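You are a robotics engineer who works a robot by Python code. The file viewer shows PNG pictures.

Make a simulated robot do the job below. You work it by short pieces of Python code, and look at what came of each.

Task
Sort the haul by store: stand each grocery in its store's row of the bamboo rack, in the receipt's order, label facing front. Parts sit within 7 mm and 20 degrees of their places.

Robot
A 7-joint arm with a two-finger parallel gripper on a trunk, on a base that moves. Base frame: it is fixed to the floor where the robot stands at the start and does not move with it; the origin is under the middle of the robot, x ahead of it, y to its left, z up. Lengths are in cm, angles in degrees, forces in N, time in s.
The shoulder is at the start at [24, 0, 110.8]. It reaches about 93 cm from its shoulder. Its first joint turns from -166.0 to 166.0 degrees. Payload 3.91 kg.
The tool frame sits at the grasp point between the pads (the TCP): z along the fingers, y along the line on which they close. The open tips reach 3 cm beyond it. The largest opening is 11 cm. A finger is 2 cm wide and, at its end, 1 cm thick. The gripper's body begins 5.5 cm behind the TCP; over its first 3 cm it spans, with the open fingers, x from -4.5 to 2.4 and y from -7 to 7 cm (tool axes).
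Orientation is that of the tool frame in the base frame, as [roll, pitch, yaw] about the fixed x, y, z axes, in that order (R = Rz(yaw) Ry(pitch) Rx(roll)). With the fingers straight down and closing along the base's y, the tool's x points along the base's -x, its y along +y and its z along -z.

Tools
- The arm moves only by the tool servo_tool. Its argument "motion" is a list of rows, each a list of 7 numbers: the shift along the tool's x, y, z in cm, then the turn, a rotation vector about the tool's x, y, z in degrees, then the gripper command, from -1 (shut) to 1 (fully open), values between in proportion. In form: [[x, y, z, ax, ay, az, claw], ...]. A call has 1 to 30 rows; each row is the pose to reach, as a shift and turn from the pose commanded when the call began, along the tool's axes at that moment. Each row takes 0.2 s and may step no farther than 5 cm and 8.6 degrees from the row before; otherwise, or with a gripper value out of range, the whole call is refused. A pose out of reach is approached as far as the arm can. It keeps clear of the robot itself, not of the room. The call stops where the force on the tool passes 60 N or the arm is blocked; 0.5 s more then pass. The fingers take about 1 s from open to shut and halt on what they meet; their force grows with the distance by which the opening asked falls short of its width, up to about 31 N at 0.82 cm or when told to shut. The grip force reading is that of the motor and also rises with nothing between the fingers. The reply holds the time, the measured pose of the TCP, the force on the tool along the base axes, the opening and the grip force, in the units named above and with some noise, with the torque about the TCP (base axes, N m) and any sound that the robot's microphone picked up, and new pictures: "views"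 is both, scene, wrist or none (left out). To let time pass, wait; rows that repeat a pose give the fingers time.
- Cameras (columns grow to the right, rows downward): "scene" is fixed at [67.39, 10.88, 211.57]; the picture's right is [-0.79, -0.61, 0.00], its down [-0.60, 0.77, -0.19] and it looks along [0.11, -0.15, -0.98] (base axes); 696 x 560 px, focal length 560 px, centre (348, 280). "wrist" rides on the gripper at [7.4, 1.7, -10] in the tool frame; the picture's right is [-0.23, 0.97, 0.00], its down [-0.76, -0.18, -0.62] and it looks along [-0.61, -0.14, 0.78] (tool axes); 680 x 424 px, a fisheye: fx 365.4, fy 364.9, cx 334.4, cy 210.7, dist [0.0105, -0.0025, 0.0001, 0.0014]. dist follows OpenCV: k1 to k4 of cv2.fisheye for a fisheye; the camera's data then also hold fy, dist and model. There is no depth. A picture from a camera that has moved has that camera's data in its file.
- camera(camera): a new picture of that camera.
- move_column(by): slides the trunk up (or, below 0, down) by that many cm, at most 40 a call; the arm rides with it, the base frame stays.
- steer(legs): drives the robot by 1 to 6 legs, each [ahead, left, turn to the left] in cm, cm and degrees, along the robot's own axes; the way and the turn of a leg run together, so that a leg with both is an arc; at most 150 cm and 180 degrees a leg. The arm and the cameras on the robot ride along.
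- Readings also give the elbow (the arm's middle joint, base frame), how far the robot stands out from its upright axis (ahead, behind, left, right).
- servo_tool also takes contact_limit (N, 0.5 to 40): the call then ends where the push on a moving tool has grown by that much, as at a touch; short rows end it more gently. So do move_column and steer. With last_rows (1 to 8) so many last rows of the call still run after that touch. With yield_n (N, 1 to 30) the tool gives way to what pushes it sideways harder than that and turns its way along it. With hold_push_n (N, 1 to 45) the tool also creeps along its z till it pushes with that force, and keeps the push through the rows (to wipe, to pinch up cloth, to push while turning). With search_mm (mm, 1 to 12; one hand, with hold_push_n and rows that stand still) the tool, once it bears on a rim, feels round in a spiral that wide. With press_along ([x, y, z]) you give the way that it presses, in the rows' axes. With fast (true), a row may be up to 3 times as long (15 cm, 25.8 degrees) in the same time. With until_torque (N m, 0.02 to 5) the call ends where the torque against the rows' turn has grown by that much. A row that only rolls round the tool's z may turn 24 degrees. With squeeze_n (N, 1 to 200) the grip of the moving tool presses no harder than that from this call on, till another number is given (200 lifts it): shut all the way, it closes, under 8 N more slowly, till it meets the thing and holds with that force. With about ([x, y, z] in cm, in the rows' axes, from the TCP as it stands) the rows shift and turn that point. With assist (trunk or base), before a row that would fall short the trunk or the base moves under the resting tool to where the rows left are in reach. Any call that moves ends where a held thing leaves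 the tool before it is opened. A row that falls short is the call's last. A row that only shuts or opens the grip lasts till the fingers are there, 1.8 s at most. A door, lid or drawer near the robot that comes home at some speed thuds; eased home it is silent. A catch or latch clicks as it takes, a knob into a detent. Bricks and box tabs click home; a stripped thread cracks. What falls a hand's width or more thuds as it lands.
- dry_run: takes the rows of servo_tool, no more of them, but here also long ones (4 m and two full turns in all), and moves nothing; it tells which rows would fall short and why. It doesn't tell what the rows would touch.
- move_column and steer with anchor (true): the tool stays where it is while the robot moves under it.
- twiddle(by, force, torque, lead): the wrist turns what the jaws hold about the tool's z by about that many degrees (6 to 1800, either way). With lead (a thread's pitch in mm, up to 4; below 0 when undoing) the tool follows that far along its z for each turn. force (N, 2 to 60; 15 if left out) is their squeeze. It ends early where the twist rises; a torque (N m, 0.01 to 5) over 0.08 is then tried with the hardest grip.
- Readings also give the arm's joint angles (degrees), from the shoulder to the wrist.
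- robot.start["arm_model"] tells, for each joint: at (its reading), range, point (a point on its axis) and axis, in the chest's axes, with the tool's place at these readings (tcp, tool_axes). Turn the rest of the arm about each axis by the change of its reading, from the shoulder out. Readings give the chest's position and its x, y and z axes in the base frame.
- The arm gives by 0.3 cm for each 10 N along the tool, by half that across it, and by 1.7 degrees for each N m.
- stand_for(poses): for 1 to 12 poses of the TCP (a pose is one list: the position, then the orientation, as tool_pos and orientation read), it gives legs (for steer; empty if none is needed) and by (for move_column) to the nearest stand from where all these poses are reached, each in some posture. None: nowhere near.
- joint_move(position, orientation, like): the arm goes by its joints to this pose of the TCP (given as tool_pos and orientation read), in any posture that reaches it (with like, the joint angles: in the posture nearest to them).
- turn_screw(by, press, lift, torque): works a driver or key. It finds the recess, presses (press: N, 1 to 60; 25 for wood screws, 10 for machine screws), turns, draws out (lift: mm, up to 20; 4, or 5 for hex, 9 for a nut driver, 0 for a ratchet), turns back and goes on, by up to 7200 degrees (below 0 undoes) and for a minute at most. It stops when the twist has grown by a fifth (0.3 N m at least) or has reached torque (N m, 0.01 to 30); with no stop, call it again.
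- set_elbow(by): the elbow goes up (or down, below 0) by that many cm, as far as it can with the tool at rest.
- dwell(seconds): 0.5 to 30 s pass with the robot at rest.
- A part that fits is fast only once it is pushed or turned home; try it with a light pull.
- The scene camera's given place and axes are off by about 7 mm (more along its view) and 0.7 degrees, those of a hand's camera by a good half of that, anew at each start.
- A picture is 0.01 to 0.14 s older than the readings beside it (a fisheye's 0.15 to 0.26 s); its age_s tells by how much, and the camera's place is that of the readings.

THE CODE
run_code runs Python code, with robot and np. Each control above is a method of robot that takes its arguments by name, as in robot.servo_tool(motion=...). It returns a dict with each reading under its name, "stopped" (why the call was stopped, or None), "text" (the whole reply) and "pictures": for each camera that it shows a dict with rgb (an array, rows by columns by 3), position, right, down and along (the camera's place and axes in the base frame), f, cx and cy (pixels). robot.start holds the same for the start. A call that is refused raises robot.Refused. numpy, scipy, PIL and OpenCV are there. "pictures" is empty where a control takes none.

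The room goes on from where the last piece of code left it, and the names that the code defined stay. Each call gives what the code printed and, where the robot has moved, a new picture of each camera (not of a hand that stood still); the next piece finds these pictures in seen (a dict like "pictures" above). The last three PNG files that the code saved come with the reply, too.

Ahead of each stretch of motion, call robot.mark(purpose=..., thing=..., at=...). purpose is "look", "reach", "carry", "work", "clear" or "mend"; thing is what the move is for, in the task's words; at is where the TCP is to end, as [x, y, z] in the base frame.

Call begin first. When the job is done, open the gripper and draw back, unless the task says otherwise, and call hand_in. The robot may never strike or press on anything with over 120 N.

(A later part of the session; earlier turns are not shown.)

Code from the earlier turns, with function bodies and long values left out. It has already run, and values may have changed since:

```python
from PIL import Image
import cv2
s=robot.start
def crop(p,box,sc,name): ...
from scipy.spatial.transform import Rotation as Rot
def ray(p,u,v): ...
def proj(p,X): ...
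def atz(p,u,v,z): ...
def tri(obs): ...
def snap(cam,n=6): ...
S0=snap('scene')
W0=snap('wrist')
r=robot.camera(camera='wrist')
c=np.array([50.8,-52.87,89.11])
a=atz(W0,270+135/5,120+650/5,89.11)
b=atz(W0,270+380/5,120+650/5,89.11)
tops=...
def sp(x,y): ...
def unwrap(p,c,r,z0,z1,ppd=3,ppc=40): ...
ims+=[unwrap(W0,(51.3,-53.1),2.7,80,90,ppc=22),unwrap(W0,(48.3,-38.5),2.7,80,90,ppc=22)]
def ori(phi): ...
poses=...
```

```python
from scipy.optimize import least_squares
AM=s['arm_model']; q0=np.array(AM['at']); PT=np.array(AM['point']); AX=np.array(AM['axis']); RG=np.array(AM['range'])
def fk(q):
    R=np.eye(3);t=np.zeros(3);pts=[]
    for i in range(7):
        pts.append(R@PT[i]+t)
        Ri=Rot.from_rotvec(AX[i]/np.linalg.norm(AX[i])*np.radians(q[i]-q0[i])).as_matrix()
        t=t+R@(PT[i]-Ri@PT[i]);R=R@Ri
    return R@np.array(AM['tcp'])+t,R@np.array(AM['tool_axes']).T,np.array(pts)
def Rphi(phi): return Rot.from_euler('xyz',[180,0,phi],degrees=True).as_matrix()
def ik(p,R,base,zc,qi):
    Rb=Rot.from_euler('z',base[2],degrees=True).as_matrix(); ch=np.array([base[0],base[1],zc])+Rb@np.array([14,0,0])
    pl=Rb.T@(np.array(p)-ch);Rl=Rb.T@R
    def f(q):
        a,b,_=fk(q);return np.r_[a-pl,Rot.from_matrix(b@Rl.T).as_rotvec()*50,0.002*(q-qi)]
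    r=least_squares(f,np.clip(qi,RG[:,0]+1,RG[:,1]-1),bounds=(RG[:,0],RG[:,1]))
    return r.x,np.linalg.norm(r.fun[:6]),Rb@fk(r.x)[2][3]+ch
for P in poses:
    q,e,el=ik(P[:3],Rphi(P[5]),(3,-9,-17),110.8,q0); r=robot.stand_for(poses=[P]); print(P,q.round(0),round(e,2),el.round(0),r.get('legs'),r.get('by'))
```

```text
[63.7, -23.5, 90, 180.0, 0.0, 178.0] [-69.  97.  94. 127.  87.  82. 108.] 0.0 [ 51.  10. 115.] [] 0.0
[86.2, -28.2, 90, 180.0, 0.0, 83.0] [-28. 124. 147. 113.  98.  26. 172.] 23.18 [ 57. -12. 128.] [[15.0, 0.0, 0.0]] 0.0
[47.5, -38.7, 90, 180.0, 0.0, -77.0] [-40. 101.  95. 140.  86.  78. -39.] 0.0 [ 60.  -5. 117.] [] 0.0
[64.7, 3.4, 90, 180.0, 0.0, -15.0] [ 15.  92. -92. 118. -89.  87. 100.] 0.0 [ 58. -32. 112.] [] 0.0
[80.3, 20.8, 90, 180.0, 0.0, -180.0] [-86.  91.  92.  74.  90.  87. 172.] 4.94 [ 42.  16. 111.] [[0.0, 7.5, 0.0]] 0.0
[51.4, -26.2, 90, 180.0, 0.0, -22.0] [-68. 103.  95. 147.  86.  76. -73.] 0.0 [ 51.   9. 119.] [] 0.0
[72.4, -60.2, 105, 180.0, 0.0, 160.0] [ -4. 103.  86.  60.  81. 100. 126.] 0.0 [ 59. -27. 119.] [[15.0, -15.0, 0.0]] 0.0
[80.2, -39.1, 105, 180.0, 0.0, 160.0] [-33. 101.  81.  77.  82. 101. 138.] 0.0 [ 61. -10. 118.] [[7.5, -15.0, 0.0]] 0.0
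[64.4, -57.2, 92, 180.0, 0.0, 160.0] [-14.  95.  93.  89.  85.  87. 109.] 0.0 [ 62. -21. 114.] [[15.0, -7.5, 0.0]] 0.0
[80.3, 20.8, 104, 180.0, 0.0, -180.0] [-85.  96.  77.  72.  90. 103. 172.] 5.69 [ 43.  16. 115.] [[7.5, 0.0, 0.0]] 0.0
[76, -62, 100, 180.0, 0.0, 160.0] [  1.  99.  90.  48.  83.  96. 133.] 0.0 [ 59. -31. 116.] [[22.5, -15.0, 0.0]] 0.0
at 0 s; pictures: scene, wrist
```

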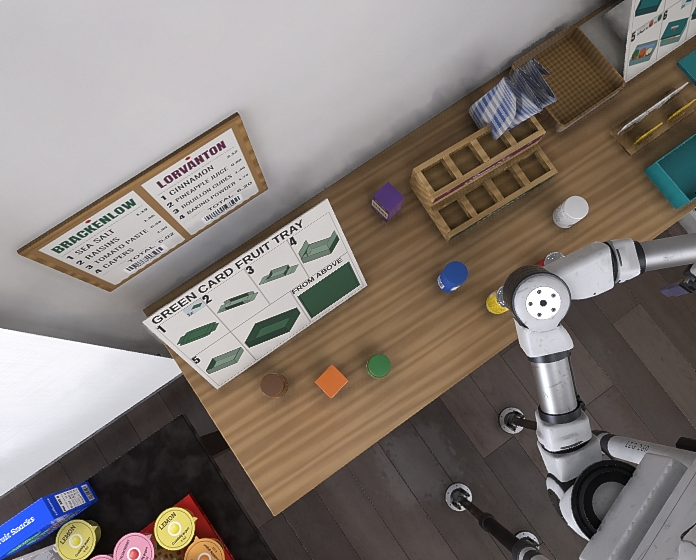

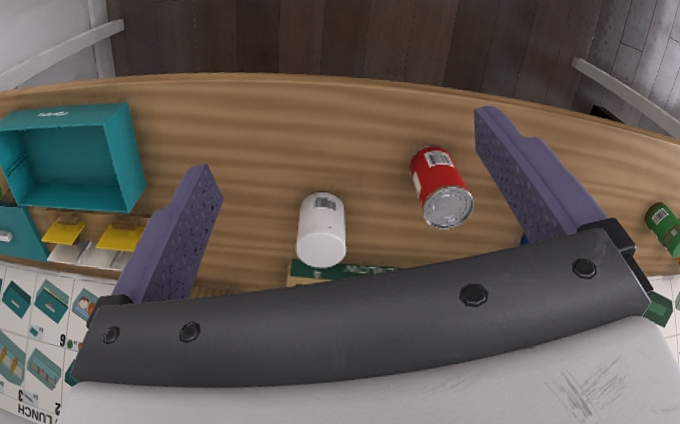

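```python
from scipy.interpolate import PchipInterpolator
ST={'r':s,'claw':1.0,'phi':180.0}
V={'W0':W0}; W0['tp']=np.array(s['tool_pos']);W0['tR']=Rot.from_euler('xyz',s['orientation'],degrees=True).as_matrix()
def show(r):
    print({k:r.get(k) for k in('t','stopped','tool_pos','orientation','contact_force','grip_width','grip_force','joint angles','elbow')})
    ex=[l for l in r['text'].split('\n') if l.split(':')[0] not in('t','tool_pos','orientation','contact_force','torque','grip_width','grip_force','joint angles','elbow','trunk travel left (down, up)','robot x, y, heading','stands out','chest position','chest axes')]
    if ex: print(ex)
def cur():
    r=ST['r'];return np.array(r['tool_pos']),Rot.from_euler('xyz',r['orientation'],degrees=True).as_matrix()
def claw(w): return float(np.clip(w/11*2-1,-1,1))
def plan(wps,v=20.,w=38.,blend=3.0,acc=0.45):
    """wps: list of (x,y,z,phi,claw); rounded corners, eased ends"""
    p0,_=cur(); K=np.array([list(p0)+[ST['phi'],ST['claw']]]+[list(x) for x in wps],float)
    d=np.diff(K,axis=0); T=np.maximum(np.maximum(np.linalg.norm(d[:,:3],axis=1)/v,np.abs(d[:,3])/w),1e-3)
    tk=np.r_[0,np.cumsum(T)]; dt=0.01
    tt=np.arange(-acc,tk[-1]+acc+dt,dt); Q=np.stack([np.interp(tt,tk,K[:,i]) for i in range(5)],1)
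    m=int(round(acc/dt)); ker=np.ones(m)/m
    Q=np.stack([np.convolve(Q[:,i],ker,'valid') for i in range(5)],1)
    n=max(1,int(np.ceil((tk[-1]+acc)/0.2))); idx=np.linspace(0,len(Q)-1,n+1)[1:]
    out=np.stack([np.interp(idx,np.arange(len(Q)),Q[:,i]) for i in range(5)],1); out[-1]=K[-1]
    return out
def torows(Q):
    p0,R0=cur();rows=[];prev=np.zeros(3)
    for q in Q:
        rv=Rot.from_matrix(R0.T@Rphi(q[3])).as_rotvec(degrees=True)
        a=np.linalg.norm(rv)
        if a>90:
            alt=rv/a*(a-360)
            if np.linalg.norm(alt-prev)<np.linalg.norm(rv-prev): rv=alt
        prev=rv
        rows.append([float(x) for x in np.r_[R0.T@(q[:3]-p0),rv,np.clip(q[4],-1,1)]])
    return rows
def go(wps,v=20.,w=38.,acc=0.45,dry=False,**kw):
    Q=plan(wps,v,w,acc=acc); assert len(Q)<=30,len(Q)
    rows=torows(Q)
    if dry: print(len(rows),robot.dry_run(motion=rows)['text']);return Q
    r=robot.servo_tool(motion=rows,**kw); ST['r']=r; ST['claw']=Q[-1,4]
    y=r['orientation'][2]; ST['phi']=Q[-1,3] if not r['stopped'] else y+360*round((Q[-1,3]-y)/360)
    show(r); return r
def look(name,n=5):
    p=snap('wrist',n); p['tp'],p['tR']=cur(); V[name]=p; return p
def up(p,name,sc=1.8,box=(0,0,680,424)):
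    im=Image.fromarray(np.array(p['rgb']).astype(np.uint8)).crop(box)
    im.resize((int(im.width*sc),int(im.height*sc)),Image.LANCZOS).rotate(180).save(name)
robot.mark(purpose='reach',thing='sea salt',at=[63.7,-23.5,89.5])
r=robot.steer(legs=[[1.7,-8,-17]],anchor=True); ST['r']=r; print(r['text'])
if not r['stopped']:
    go([(55,-28,106,176,claw(9))],dry=True)
    go([(55,-28,106,176,claw(9))])
    p=look('W1'); up(p,'a.png')
```

```text
t: 3.0
tool_pos: [29.94, -46.71, 109.24]
orientation: [-179.7, 0.0, 179.8]
contact_force: [0.0, 0.1, -0.2]
torque: [-0.01, -0.02, -0.01]
grip_width: 10.99
grip_force: 0.0
joint angles: [-8.3, 105.6, 63.3, 129.3, 60.9, 99.3, 36.1]
elbow: [56.6, -23.75, 121.93]
trunk travel left (down, up): [-62.3, 5.9]
robot x, y, heading: [0.47, -8.09, -16.8]
stands out: [65.9, 34.0, 34.0, 35.2]
chest position: [13.83, -12.38, 110.82]
chest axes: [[0.9563, -0.2923, 0.0004], [0.2923, 0.9563, 0.0003], [-0.0005, -0.0001, 1.0]]
11 every row is in reach
{'t': 5.5, 'stopped': None, 'tool_pos': [55.14, -28.1, 106.04], 'orientation': [179.9, 0.0, 176.2], 'contact_force': [-1.3, 0.0, -0.2], 'grip_width': 9.19, 'grip_force': 0.0, 'joint angles': [-62.8, 104.1, 69.3, 128.4, 65.9, 96.8, 97.2], 'elbow': [49.64, 7.21, 120.85]}
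["joints allow a turn about the tool's z of: [80.0, -90.0]"]
at 6 s; pictures: scene, wrist, a.png
```

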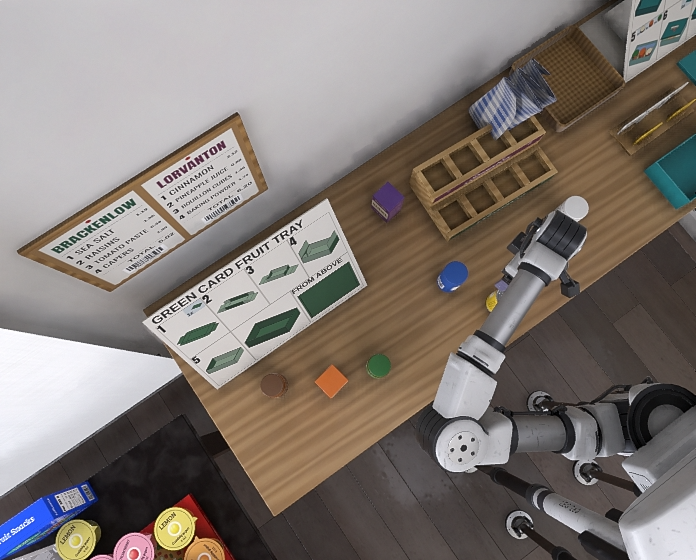

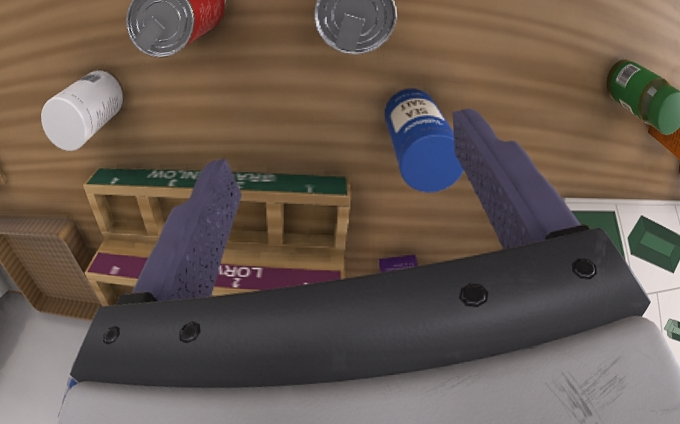

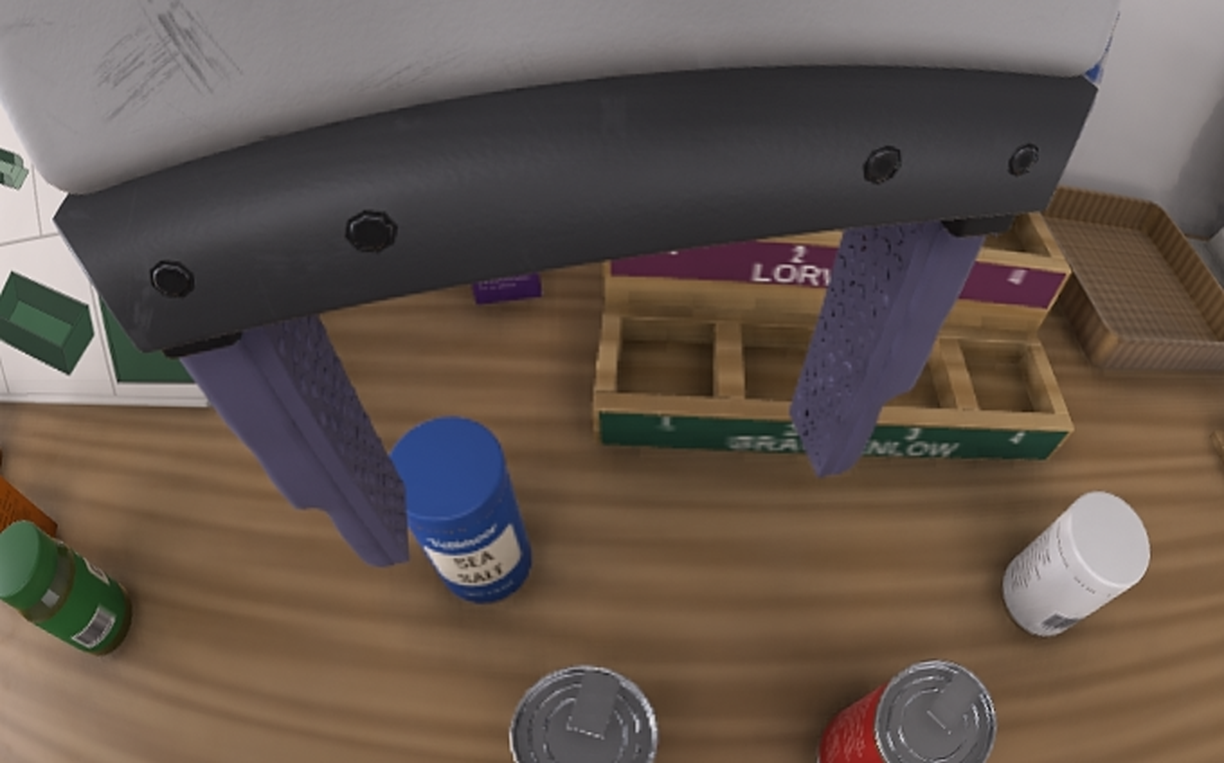

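```python
W1=V['W1']
def zoom(p,box,sc,name,pts=None,lines=None,grid=10,gain=1.0):
    x0,y0,x1,y1=box
    M=np.array([[sc,0,-x0*sc],[0,sc,-y0*sc]],float)
    im=cv2.warpAffine(np.array(p['rgb'],np.float32)*gain,M,(int((x1-x0)*sc),int((y1-y0)*sc)),flags=cv2.INTER_CUBIC)
    im=np.ascontiguousarray(np.clip(im,0,255).astype(np.uint8))
    if grid:
        for x in range(int(np.ceil(x0/grid)*grid),int(x1),grid):
            X=int((x-x0)*sc);cv2.line(im,(X,0),(X,8),(255,255,0),1);cv2.putText(im,str(x),(X+2,20),0,0.38,(255,255,0),1)
        for y in range(int(np.ceil(y0/grid)*grid),int(y1),grid):
            Y=int((y-y0)*sc);cv2.line(im,(0,Y),(8,Y),(255,255,0),1);cv2.putText(im,str(y),(10,Y+4),0,0.38,(255,255,0),1)
    if pts is not None:
        for u,v in pts: cv2.circle(im,(int((u-x0)*sc),int((v-y0)*sc)),2,(0,255,255),-1)
    for L in (lines or []):
        cv2.polylines(im,[((np.array(L)-[x0,y0])*sc).round().astype(np.int32)],False,(0,255,0),1,cv2.LINE_AA)
    if name: Image.fromarray(im).save(name)
    return im
o,d=ray(W1,72,382)
for t in (40,45,50,55,60,65,70): X=o+d*t; print(t,X,proj(S0,X),X[:2]@[0.954,-0.3])
zoom(W1,(70,150,360,320),4.5,'a.png',gain=1.3)
zoom(W1,(0,290,140,424),7,'b.png',gain=1.3)
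zoom(S0,(400,100,570,250),7,'c.png',gain=1.3)
```

```text
40 [ 68.73 -58.53 105.67] [[551.77 108.94]] 83.12498084455775
45 [ 71.3  -62.61 104.37] [[550.26  90.63]] 86.8076109501275
50 [ 73.88 -66.69 103.06] [[548.81  72.99]] 90.49024105569721
55 [ 76.46 -70.78 101.75] [[547.4   55.99]] 94.17287116126691
60 [ 79.03 -74.86 100.44] [[546.05  39.59]] 97.85550126683665
65 [ 81.61 -78.94  99.14] [[544.74  23.76]] 101.53813137240637
70 [ 84.19 -83.02  97.83] [[543.48   8.47]] 105.22076147797608
at 6 s; pictures: a.png, b.png, c.png
```

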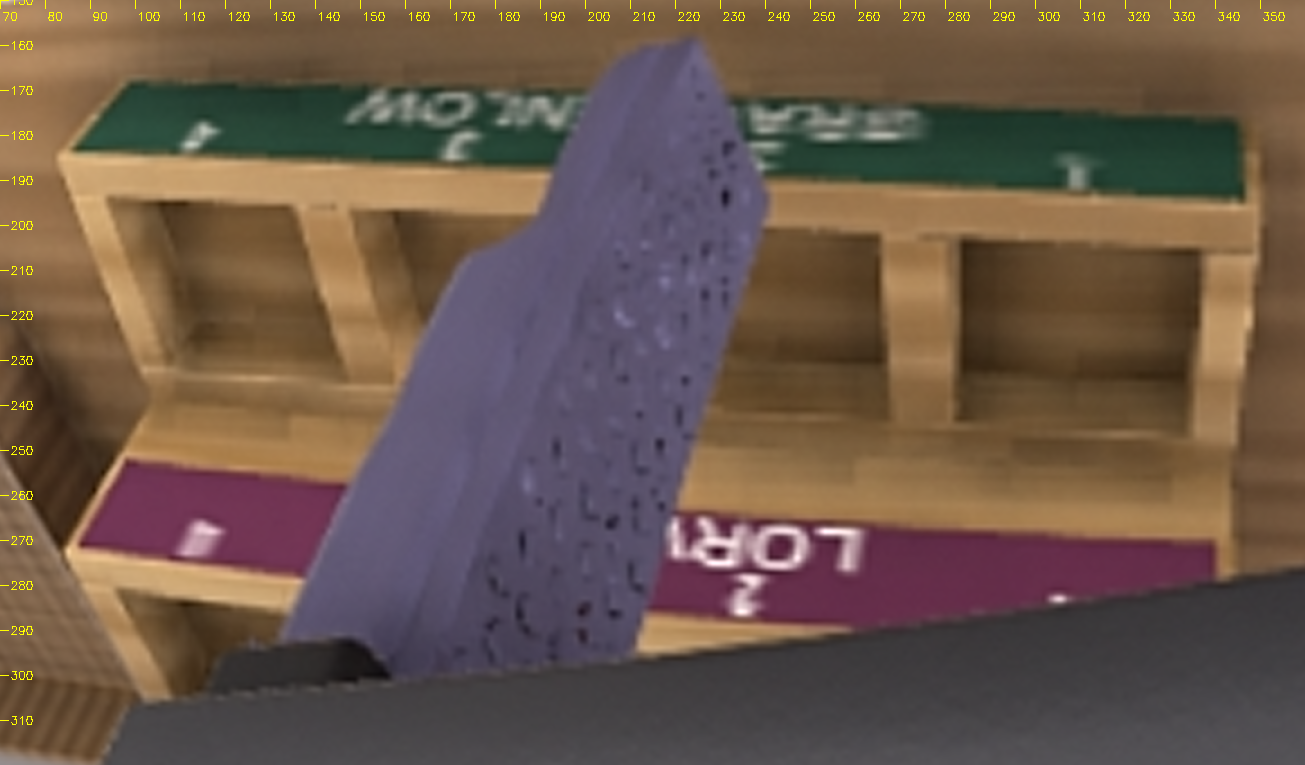

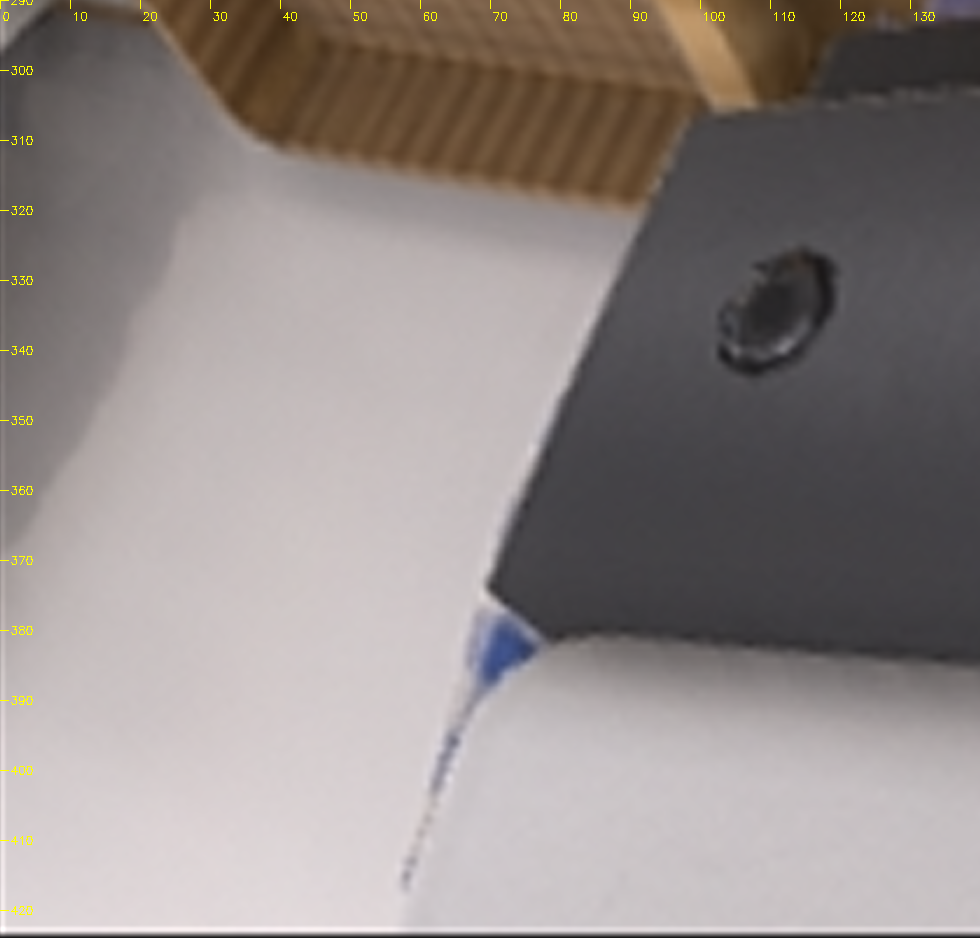

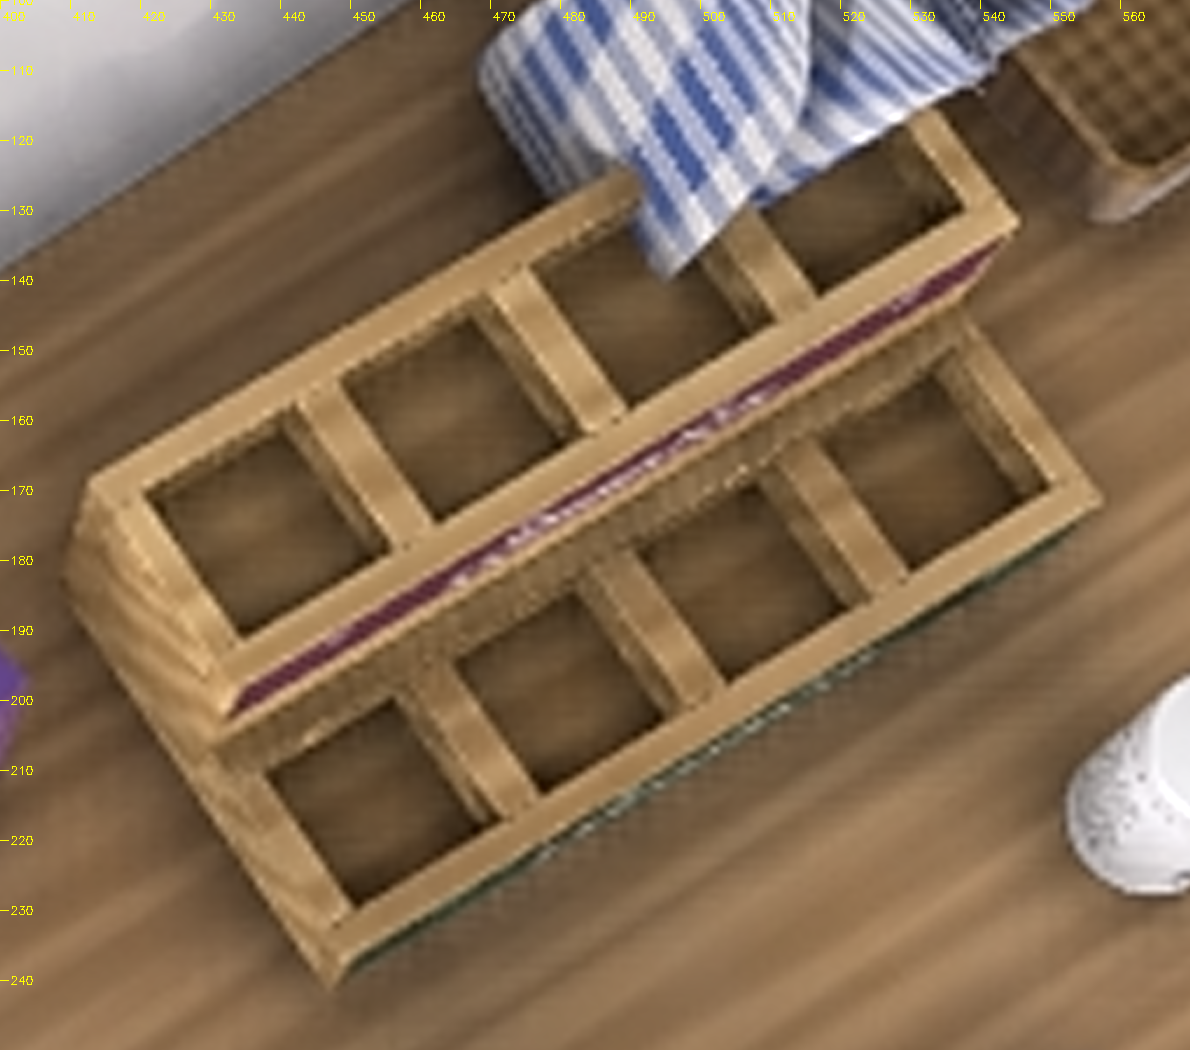

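```python
print('blue top',tri([(S0,tops['blue'][0]-.5,tops['blue'][1]-.5),(W1,431,163)]))
print('white top',tri([(W0,321,249.5),(W1,65,122)]))
print('red top',tri([(W0,448,207),(W1,160,22)]))
for z in (80,81,82): print(atz(W1,410,89,z))
zoom(W1,(370,70,480,200),7,'a.png')
```

```text
blue top (array([ 63.93, -22.77,  92.13]), [0.07, 0.07])
white top (array([ 50.73, -52.96,  89.65]), [0.05, 0.05])
red top (array([ 47.25, -38.63,  90.5 ]), [0.08, 0.08])
[ 62.36 -21.96  80.  ]
[ 61.96 -22.07  81.  ]
[ 61.57 -22.18  82.  ]
at 6 s; pictures: a.png
```

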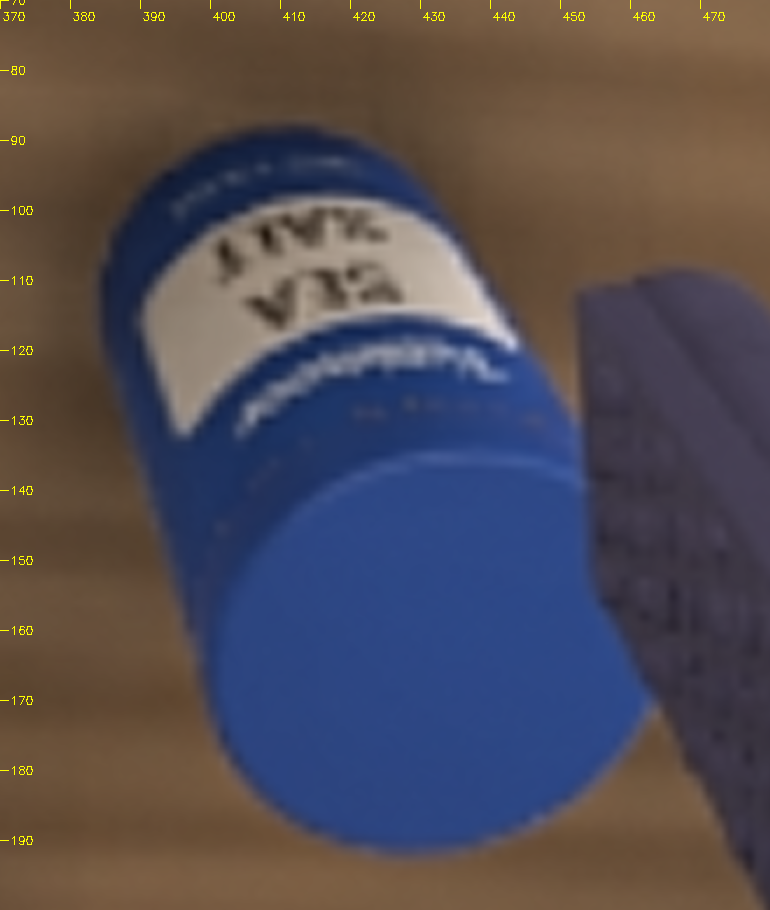

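```python
robot.mark(purpose='reach',thing='sea salt',at=[64,-22.8,91])
go([(63.9,-22.9,98.5,177,claw(9))])
W2=look('W2'); up(W2,'a.png')
zoom(W2,(0,90,300,320),4.3,'b.png',gain=1.3)
```

```text
{'t': 7.2, 'stopped': None, 'tool_pos': [63.93, -22.98, 98.39], 'orientation': [-179.9, 0.1, 176.8], 'contact_force': [0.6, -0.6, 0.3], 'grip_width': 9.19, 'grip_force': 0.1, 'joint angles': [-67.2, 96.5, 80.9, 120.3, 79.8, 94.4, 112.2], 'elbow': [48.85, 9.93, 115.5]}
["joints allow a turn about the tool's z of: [60.0, -290.0]"]
at 7 s; pictures: scene, wrist, a.png, b.png
```

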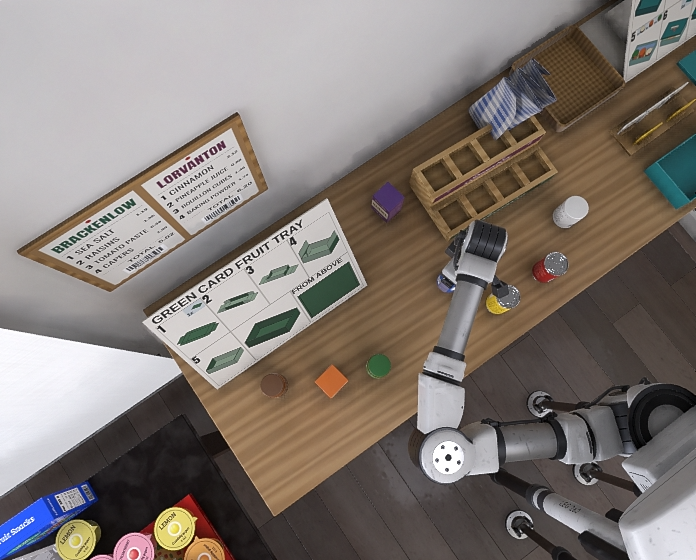

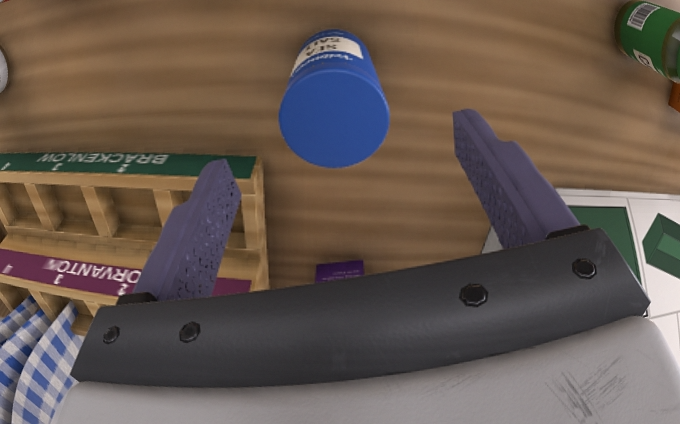

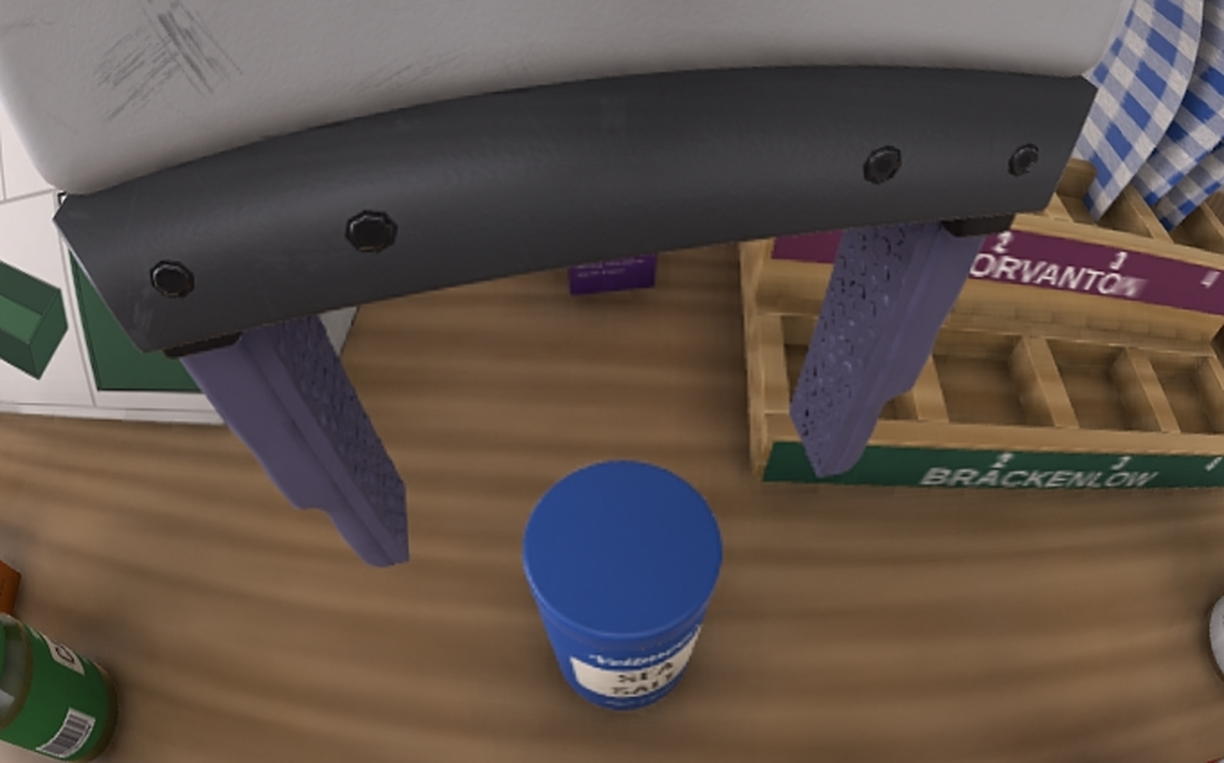

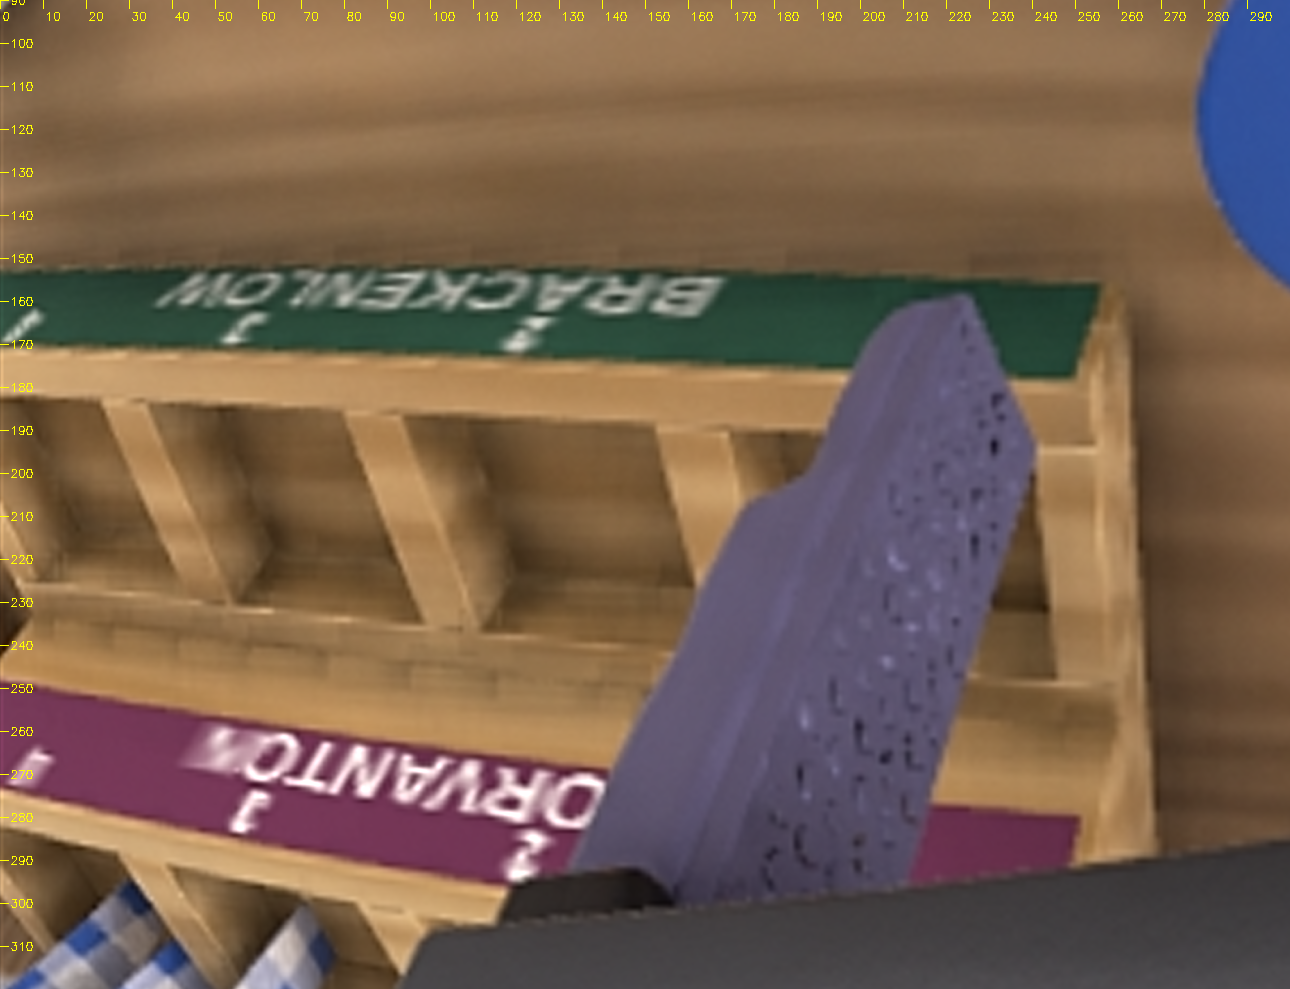

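```python
S1=snap('scene')
zoom(W2,(430,90,520,190),9,'a.png',gain=1.5,pts=proj(W2,[W2['tp']+W2['tR']@np.array(x) for x in [(1,4.6,3),(-1,4.6,3),(1,5.6,3),(1,4.6,0),(-1,4.6,0)]]))
zoom(W2,(170,140,260,240),9,'b.png',gain=1.5,pts=proj(W2,[W2['tp']+W2['tR']@np.array(x) for x in [(1,-4.6,3),(-1,-4.6,3),(1,-5.6,3),(1,-4.6,0),(-1,-4.6,0)]]))
zoom(W0,(270,130,490,300),5.5,'c.png',gain=1.2)
print('towel tip',tri([(S0,495.5,139.5),(W2,71,300)]),tri([(S0,508,130),(W2,30,295)]))
for k,p in V.items():
    Rc=np.array([p['right'],p['down'],p['along']]).T
    print(k,np.round(p['tR'].T@(p['position']-p['tp']),3),np.round(p['tR'].T@Rc,4).T.tolist())
```

```text
towel tip (array([ 74.64, -54.61,  90.12]), [0.35, 0.35]) (array([ 72.74, -58.22,  91.21]), [1.37, 1.37])
W0 [  7.29   1.8  -10.1 ] [[-0.2278, 0.9737, 0.0005], [-0.7632, -0.1782, -0.6211], [-0.6046, -0.1417, 0.7838]]
W1 [  7.16   1.76 -10.09] [[-0.2286, 0.9735, -0.0002], [-0.7628, -0.1793, -0.6213], [-0.6048, -0.1419, 0.7836]]
W2 [  7.48   1.89 -10.17] [[-0.2276, 0.9737, -0.0012], [-0.7618, -0.1789, -0.6226], [-0.6064, -0.1408, 0.7826]]
at 7 s; pictures: a.png, b.png, c.png
```

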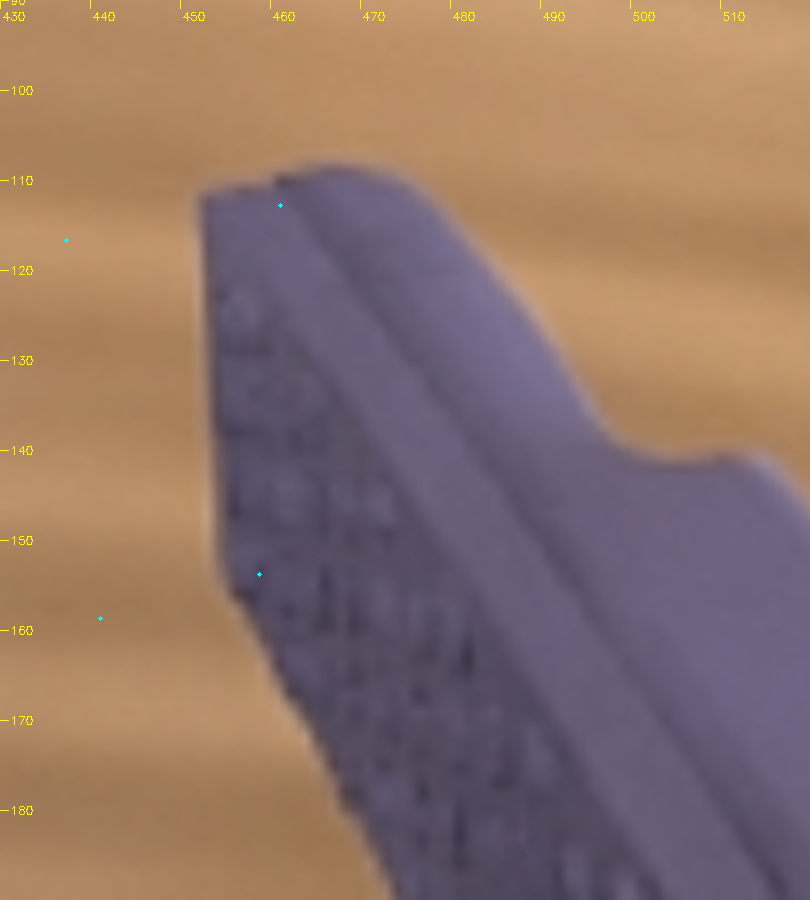

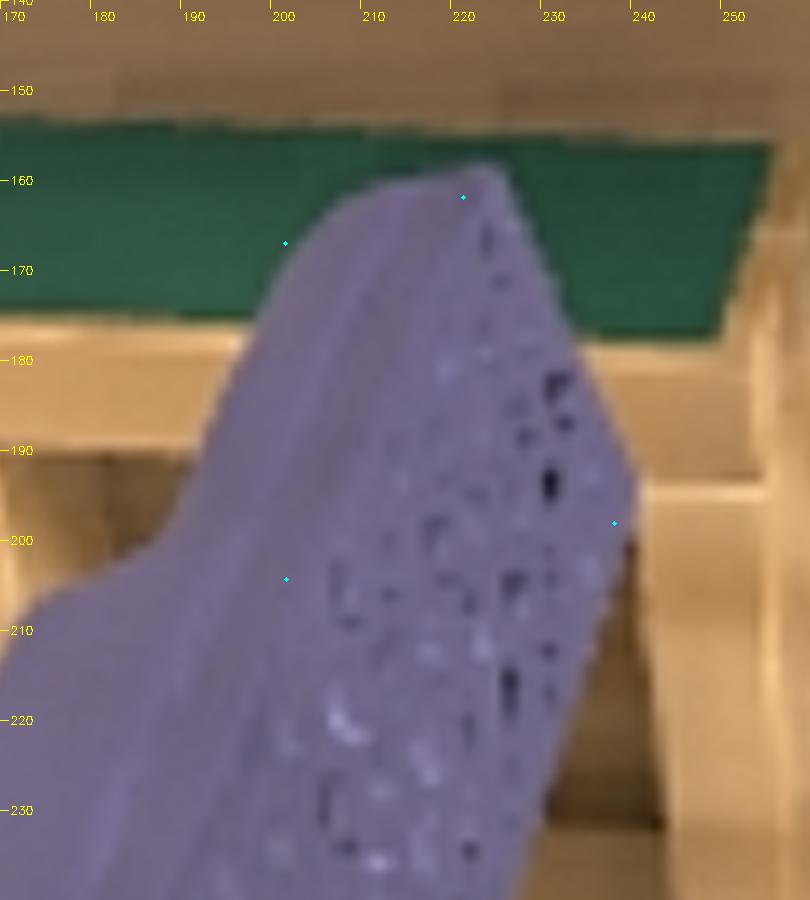

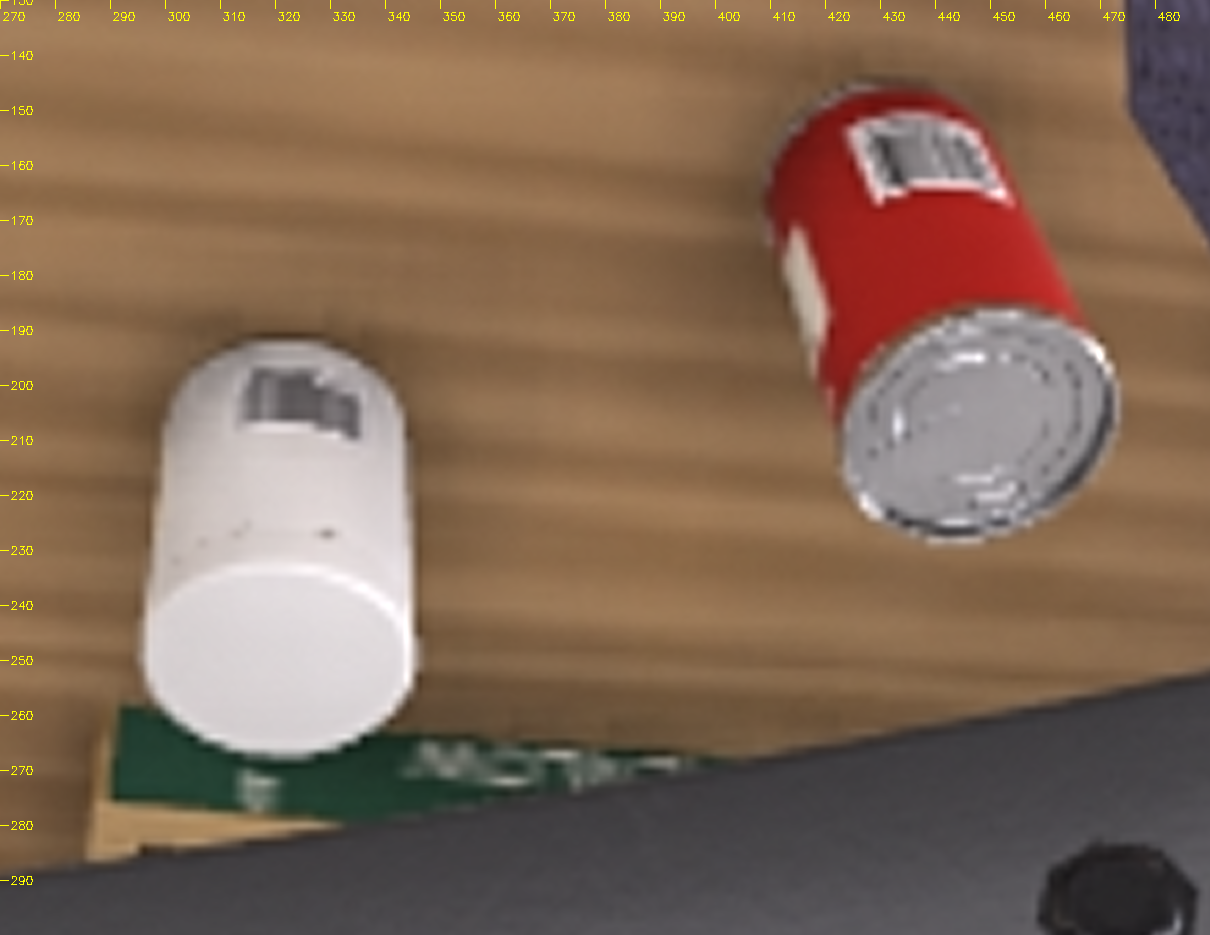

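```python
print([robot.camera(camera='wrist')['pictures']['wrist']['position'] for _ in range(3)])
def Rcam(p):
    U,_,Vt=np.linalg.svd(np.array([p['right'],p['down'],p['along']]).T);return U@Vt
Rm=Rot.from_matrix([p['tR'].T@Rcam(p) for p in V.values()]).mean().as_matrix(); tm=np.array([7.37,1.74,-10.04])
V['S0']=S0;V['S1']=S1
P={}; SG={}
def addp(k,v,sg): P[k]=float(v);SG[k]=(float(v),sg)
for i in range(3):
    addp(f'wt{i}',0,0.3);addp(f'wr{i}',0,0.35);addp(f'st{i}',0,0.6 if i<2 else 1.2);addp(f'sr{i}',0,0.6)
for k,v,sg in [('rx',68.3,5),('ry',-46.6,5),('rth',-20.4,5),('pit',7.5,1),('pw',5.9,1),('pd',5.9,1),('HL',15.5,1),('F',4.3,1),('z0',81.5,3),('z1',84.5,3),('z2',90.5,3),('D',8.5,2),('gap',0,0.2),('tipz',3,0.1),('fw',1,0.05)]: addp(k,v,sg)
def cal(name,P=P):
    p=V[name] if isinstance(name,str) else name
    c='w' if p.get('model')=='fisheye' else 's'; R=Rcam(p)
    q=dict(p); q['position']=np.array(p['position'])+R@np.array([P[f'{c}t{i}'] for i in range(3)])
    R=R@Rot.from_rotvec([P[f'{c}r{i}'] for i in range(3)],degrees=True).as_matrix()
    q['right'],q['down'],q['along']=R.T; return q
def toolpose(p):
    R=Rcam(p)@Rm.T; return np.array(p['position'])-R@tm,R
def RK(a,b,z,P=P):
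    th=np.radians(P['rth']);n=np.array([np.cos(th),np.sin(th)]);r=np.array([n[1],-n[0]])
    return np.r_[np.array([P['rx'],P['ry']])+a*r+b*n,z]
def pc(row,i,sa,sb): return lambda P: RK((i-2.5)*P['pit']+sa*P['pw']/2,row*P['D']+sb*P['pd']/2,P['z2' if row else 'z1'],P)
def oc(row,sa,sb,z=None): return lambda P: RK(sa*P['HL'],row*P['D']+sb*P['F'],P[z or ('z2' if row else 'z1')],P)
def ft(view,sx,sy,w):
    def f(P):
        t,R=toolpose(V[view]);return t+R@np.array([sx*P['fw'],sy*(w+P['gap'])/2,P['tipz']])
    return f
def sp(x,y): return (400+x/7,100+y/7)
def w2(x,y): return (x/4.3,90+y/4.3)
OBS=[('W1',oc(0,1,-1),(83.1,184)),('W1',oc(0,-1,-1),(350.2,194.9)),('W1',pc(0,4,1,-1),(93.3,193.6)),('W1',pc(0,4,-1,-1),(136,195.6)),('W1',pc(0,3,1,-1),(147.3,196)),('W1',pc(0,2,-1,-1),(265.8,201.8)),('W1',pc(0,1,1,-1),(281.3,202.9)),('W1',pc(0,1,-1,-1),(336.9,205.8)),('W1',pc(0,1,-1,1),(334.7,247.5)),('W1',oc(1,1,-1),(84.7,272.2)),('W1',pc(1,4,1,-1),(95.6,281.3)),('W1',oc(0,1,-1,'z0'),(97.1,168)),('W1',oc(0,-1,-1,'z0'),(348.4,176.9)),
('W2',pc(0,4,-1,-1),w2(103,398)),('W2',pc(0,3,1,-1),w2(146,401)),('W2',pc(0,3,-1,-1),w2(346,410)),('W2',pc(0,2,1,-1),w2(403,413)),('W2',pc(0,2,-1,-1),w2(655,425)),('W2',pc(0,1,1,-1),w2(728,428)),('W2',pc(0,3,1,1),w2(228,601)),('W2',pc(0,2,1,1),w2(475,628)),('W2',pc(0,3,-1,1),w2(423,622)),('W2',pc(0,1,-1,1),w2(1057,681)),('W2',oc(0,-1,-1),w2(1093,381)),('W2',oc(0,-1,-1,'z0'),w2(1120,282)),('W2',pc(1,4,-1,-1),w2(117,852)),('W2',pc(1,3,-1,-1),w2(358,902)),('W2',pc(1,3,1,-1),w2(160,862)),
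('W0',oc(0,1,-1),(286.7,275.3)),('W0',pc(0,4,1,-1),(295,283.3)),
('S0',oc(0,-1,-1),sp(345,965)),('S0',oc(0,1,-1),sp(1106,502)),('S0',oc(1,1,-1),sp(1023,224)),('S0',oc(1,-1,-1),sp(238,690)),('S0',oc(1,-1,1),sp(95,480)),('S0',pc(1,1,-1,1),sp(141,494)),('S0',pc(1,1,-1,-1),sp(245,643)),('S0',pc(1,2,-1,1),sp(337,380)),('S0',pc(1,2,-1,-1),sp(441,527)),('S0',pc(1,3,-1,1),sp(529,267)),('S0',pc(1,3,-1,-1),sp(634,413)),('S0',pc(1,4,-1,-1),sp(823,299)),('S0',pc(1,4,1,-1),sp(970,211)),('S0',pc(0,1,-1,-1),sp(361,912)),('S0',pc(0,2,-1,-1),sp(548,799)),('S0',pc(0,3,-1,-1),sp(731,687)),('S0',pc(0,4,-1,-1),sp(912,577)),('S0',pc(0,4,1,-1),sp(1055,489)),
('W2',ft('W2',1,1,9.19),(452,111.5)),('W2',ft('W2',-1,1,9.19),(454.5,153.5)),('W2',ft('W2',1,-1,9.19),(225,157.8)),('W2',ft('W2',-1,-1,9.19),(241,193.5))]
CIRC=[]  # (view,name,which,pixels)
def addcyl(n,x,y,z,r): addp(n+'x',x,5);addp(n+'y',y,5);addp(n+'z',z,5);addp(n+'r',r,1)
def rimpts(view,n,rng=3,az=None,thr=6,z=None,r=None):
    p=cal(view);az=np.radians(np.arange(0,360,10) if az is None else np.array(az));r=r or P[n+'r'];z=z or P[n+'z']
    C=lambda a:np.stack([P[n+'x']+r*np.cos(a),P[n+'y']+r*np.sin(a),np.full(len(a),z)],1)
    uv=proj(p,C(az));t=proj(p,C(az+0.01))-uv;t/=np.linalg.norm(t,axis=1)[:,None];nn=np.stack([-t[:,1],t[:,0]],1)
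    ss=np.arange(-rng-0.5,rng+0.51,0.1);G=(uv[:,None]+ss[None,:,None]*nn[:,None]).astype(np.float32)
    I=cv2.remap(np.array(p['rgb'],np.float32),G[...,0],G[...,1],cv2.INTER_CUBIC)
    g=np.linalg.norm(I[:,10:]-I[:,:-10],axis=2);k=g.argmax(1)
    H,W=p['rgb'].shape[:2]
    ok=(g.max(1)>thr)&(k>0)&(k<g.shape[1]-1)&(G[...,0].min(1)>2)&(G[...,1].min(1)>2)&(G[...,0].max(1)<W-3)&(G[...,1].max(1)<H-3)
    return (uv+ss[k+5][:,None]*nn)[ok]
def rays(p,uv):
    uv=np.array(uv,float)
    if p.get('model')=='fisheye':
        x=(uv[:,0]-p['cx'])/p['f'];y=(uv[:,1]-p['cy'])/p['fy'];td=np.hypot(x,y);th=td.copy();k=p['dist']
        for _ in range(6): th=td/(1+k[0]*th**2+k[1]*th**4+k[2]*th**6+k[3]*th**8)
        sc=np.sin(th)/np.maximum(td,1e-9);d=np.stack([x*sc,y*sc,np.cos(th)],1)
    else: d=np.stack([(uv[:,0]-p['cx'])/p['f'],(uv[:,1]-p['cy'])/p['f'],np.ones(len(uv))],1)
    d=d@np.array([p['right'],p['down'],p['along']]);return d/np.linalg.norm(d,axis=1)[:,None]
def circres(p,uv,x,y,z,r):
    d=rays(p,uv);o=p['position'];t=(z-o[2])/d[:,2];X=o+d*t[:,None]
    a=np.arctan2(X[:,1]-y,X[:,0]-x);C=lambda a:np.stack([x+r*np.cos(a),y+r*np.sin(a),np.full(len(a),z)],1)
    u=proj(p,C(a));tg=proj(p,C(a+0.01))-u;tg/=np.linalg.norm(tg,axis=1)[:,None]
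    return (uv-u)[:,0]*tg[:,1]-(uv-u)[:,1]*tg[:,0]
def solve(keys=None,verbose=True):
    keys=keys or list(P)
    def f(x,parts=False):
        Q=dict(P);Q.update(zip(keys,x));C={}
        def cv(v):
            if v not in C: C[v]=cal(v,Q)
            return C[v]
        a=[(proj(cv(v),fn(Q))[0]-uv)/0.6 for v,fn,uv in OBS]
        b=[circres(cv(v),uv,Q[n+'x'],Q[n+'y'],Q[n+'z'] if wh=='top' else Q['z0'],Q[n+'r'])/1.0 for v,n,wh,uv in CIRC]
        c=np.array([(Q[k]-SG[k][0])/SG[k][1] for k in keys])
        return (a,b,c) if parts else np.concatenate(a+b+[c])
    r=least_squares(f,[P[k] for k in keys],loss='soft_l1',f_scale=1.5);P.update(zip(keys,map(float,r.x)))
    sd=np.sqrt(np.diag(np.linalg.inv(r.jac.T@r.jac)))
    if verbose:
        print(' '.join(f'{k}={P[k]:.2f}({e:.2f})' for k,e in zip(keys,sd)))
        a,b,c=f(r.x,True);print('pts',[round(float(np.linalg.norm(x)*0.6),1) for x in a]);print('circ',[(v,n,round(float(np.sqrt(np.mean(x**2))),2)) for (v,n,_,_),x in zip(CIRC,b)])
addcyl('blue',63.93,-22.77,91.5,2.65);addcyl('white',50.73,-52.96,89.65,2.7);addcyl('red',47.25,-38.63,90.5,2.65)
solve()
print(tri([(cal('W1'),431,163),(cal('W2'),334,118)]),tri([(cal('W0'),321,249.5),(cal('W1'),65,122)]),tri([(cal('W0'),448,207),(cal('W1'),160,22)]))
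```

```text
[array([ 56.55, -20.66, 108.54]), array([ 56.55, -20.66, 108.54]), array([ 56.55, -20.66, 108.54])]
wt0=-0.24(0.06) wr0=0.69(0.17) st0=-0.11(0.51) sr0=0.12(0.25) wt1=0.30(0.08) wr1=0.07(0.19) st1=-0.00(0.53) sr1=0.26(0.24) wt2=0.41(0.27) wr2=-0.35(0.13) st2=-0.17(0.68) sr2=-0.17(0.22) rx=67.91(0.15) ry=-46.83(0.13) rth=-20.35(0.17) pit=7.54(0.04) pw=5.99(0.04) pd=5.81(0.05) HL=15.41(0.07) F=4.26(0.04) z0=82.43(0.28) z1=85.97(0.26) z2=91.89(0.26) D=8.60(0.06) gap=0.13(0.17) tipz=3.00(0.10) fw=0.95(0.02) bluex=63.93(5.00) bluey=-22.77(5.00) bluez=91.50(5.00) bluer=2.65(1.00) whitex=50.73(5.00) whitey=-52.96(5.00) whitez=89.65(5.00) whiter=2.70(1.00) redx=47.25(5.00) redy=-38.63(5.00) redz=90.50(5.00) redr=2.65(1.00)
pts [0.8, 0.5, 0.5, 1.2, 0.7, 0.9, 1.6, 1.1, 1.1, 1.2, 1.2, 0.6, 0.6, 0.3, 0.7, 0.3, 0.2, 0.1, 0.2, 1.9, 1.5, 0.8, 0.4, 1.3, 1.1, 0.6, 0.4, 0.9, 5.0, 3.8, 1.0, 0.4, 0.2, 0.5, 0.2, 0.6, 0.3, 0.4, 0.4, 0.4, 0.5, 0.3, 0.3, 0.6, 0.5, 0.1, 0.3, 0.4, 0.2, 0.1, 0.3, 0.3]
circ []
(array([ 63.75, -23.08,  92.16]), [0.08, 0.08]) (array([ 50.86, -53.23,  89.33]), [0.11, 0.11]) (array([ 47.31, -38.95,  90.17]), [0.22, 0.22])
at 7 s; pictures: none, as the robot has not moved
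```

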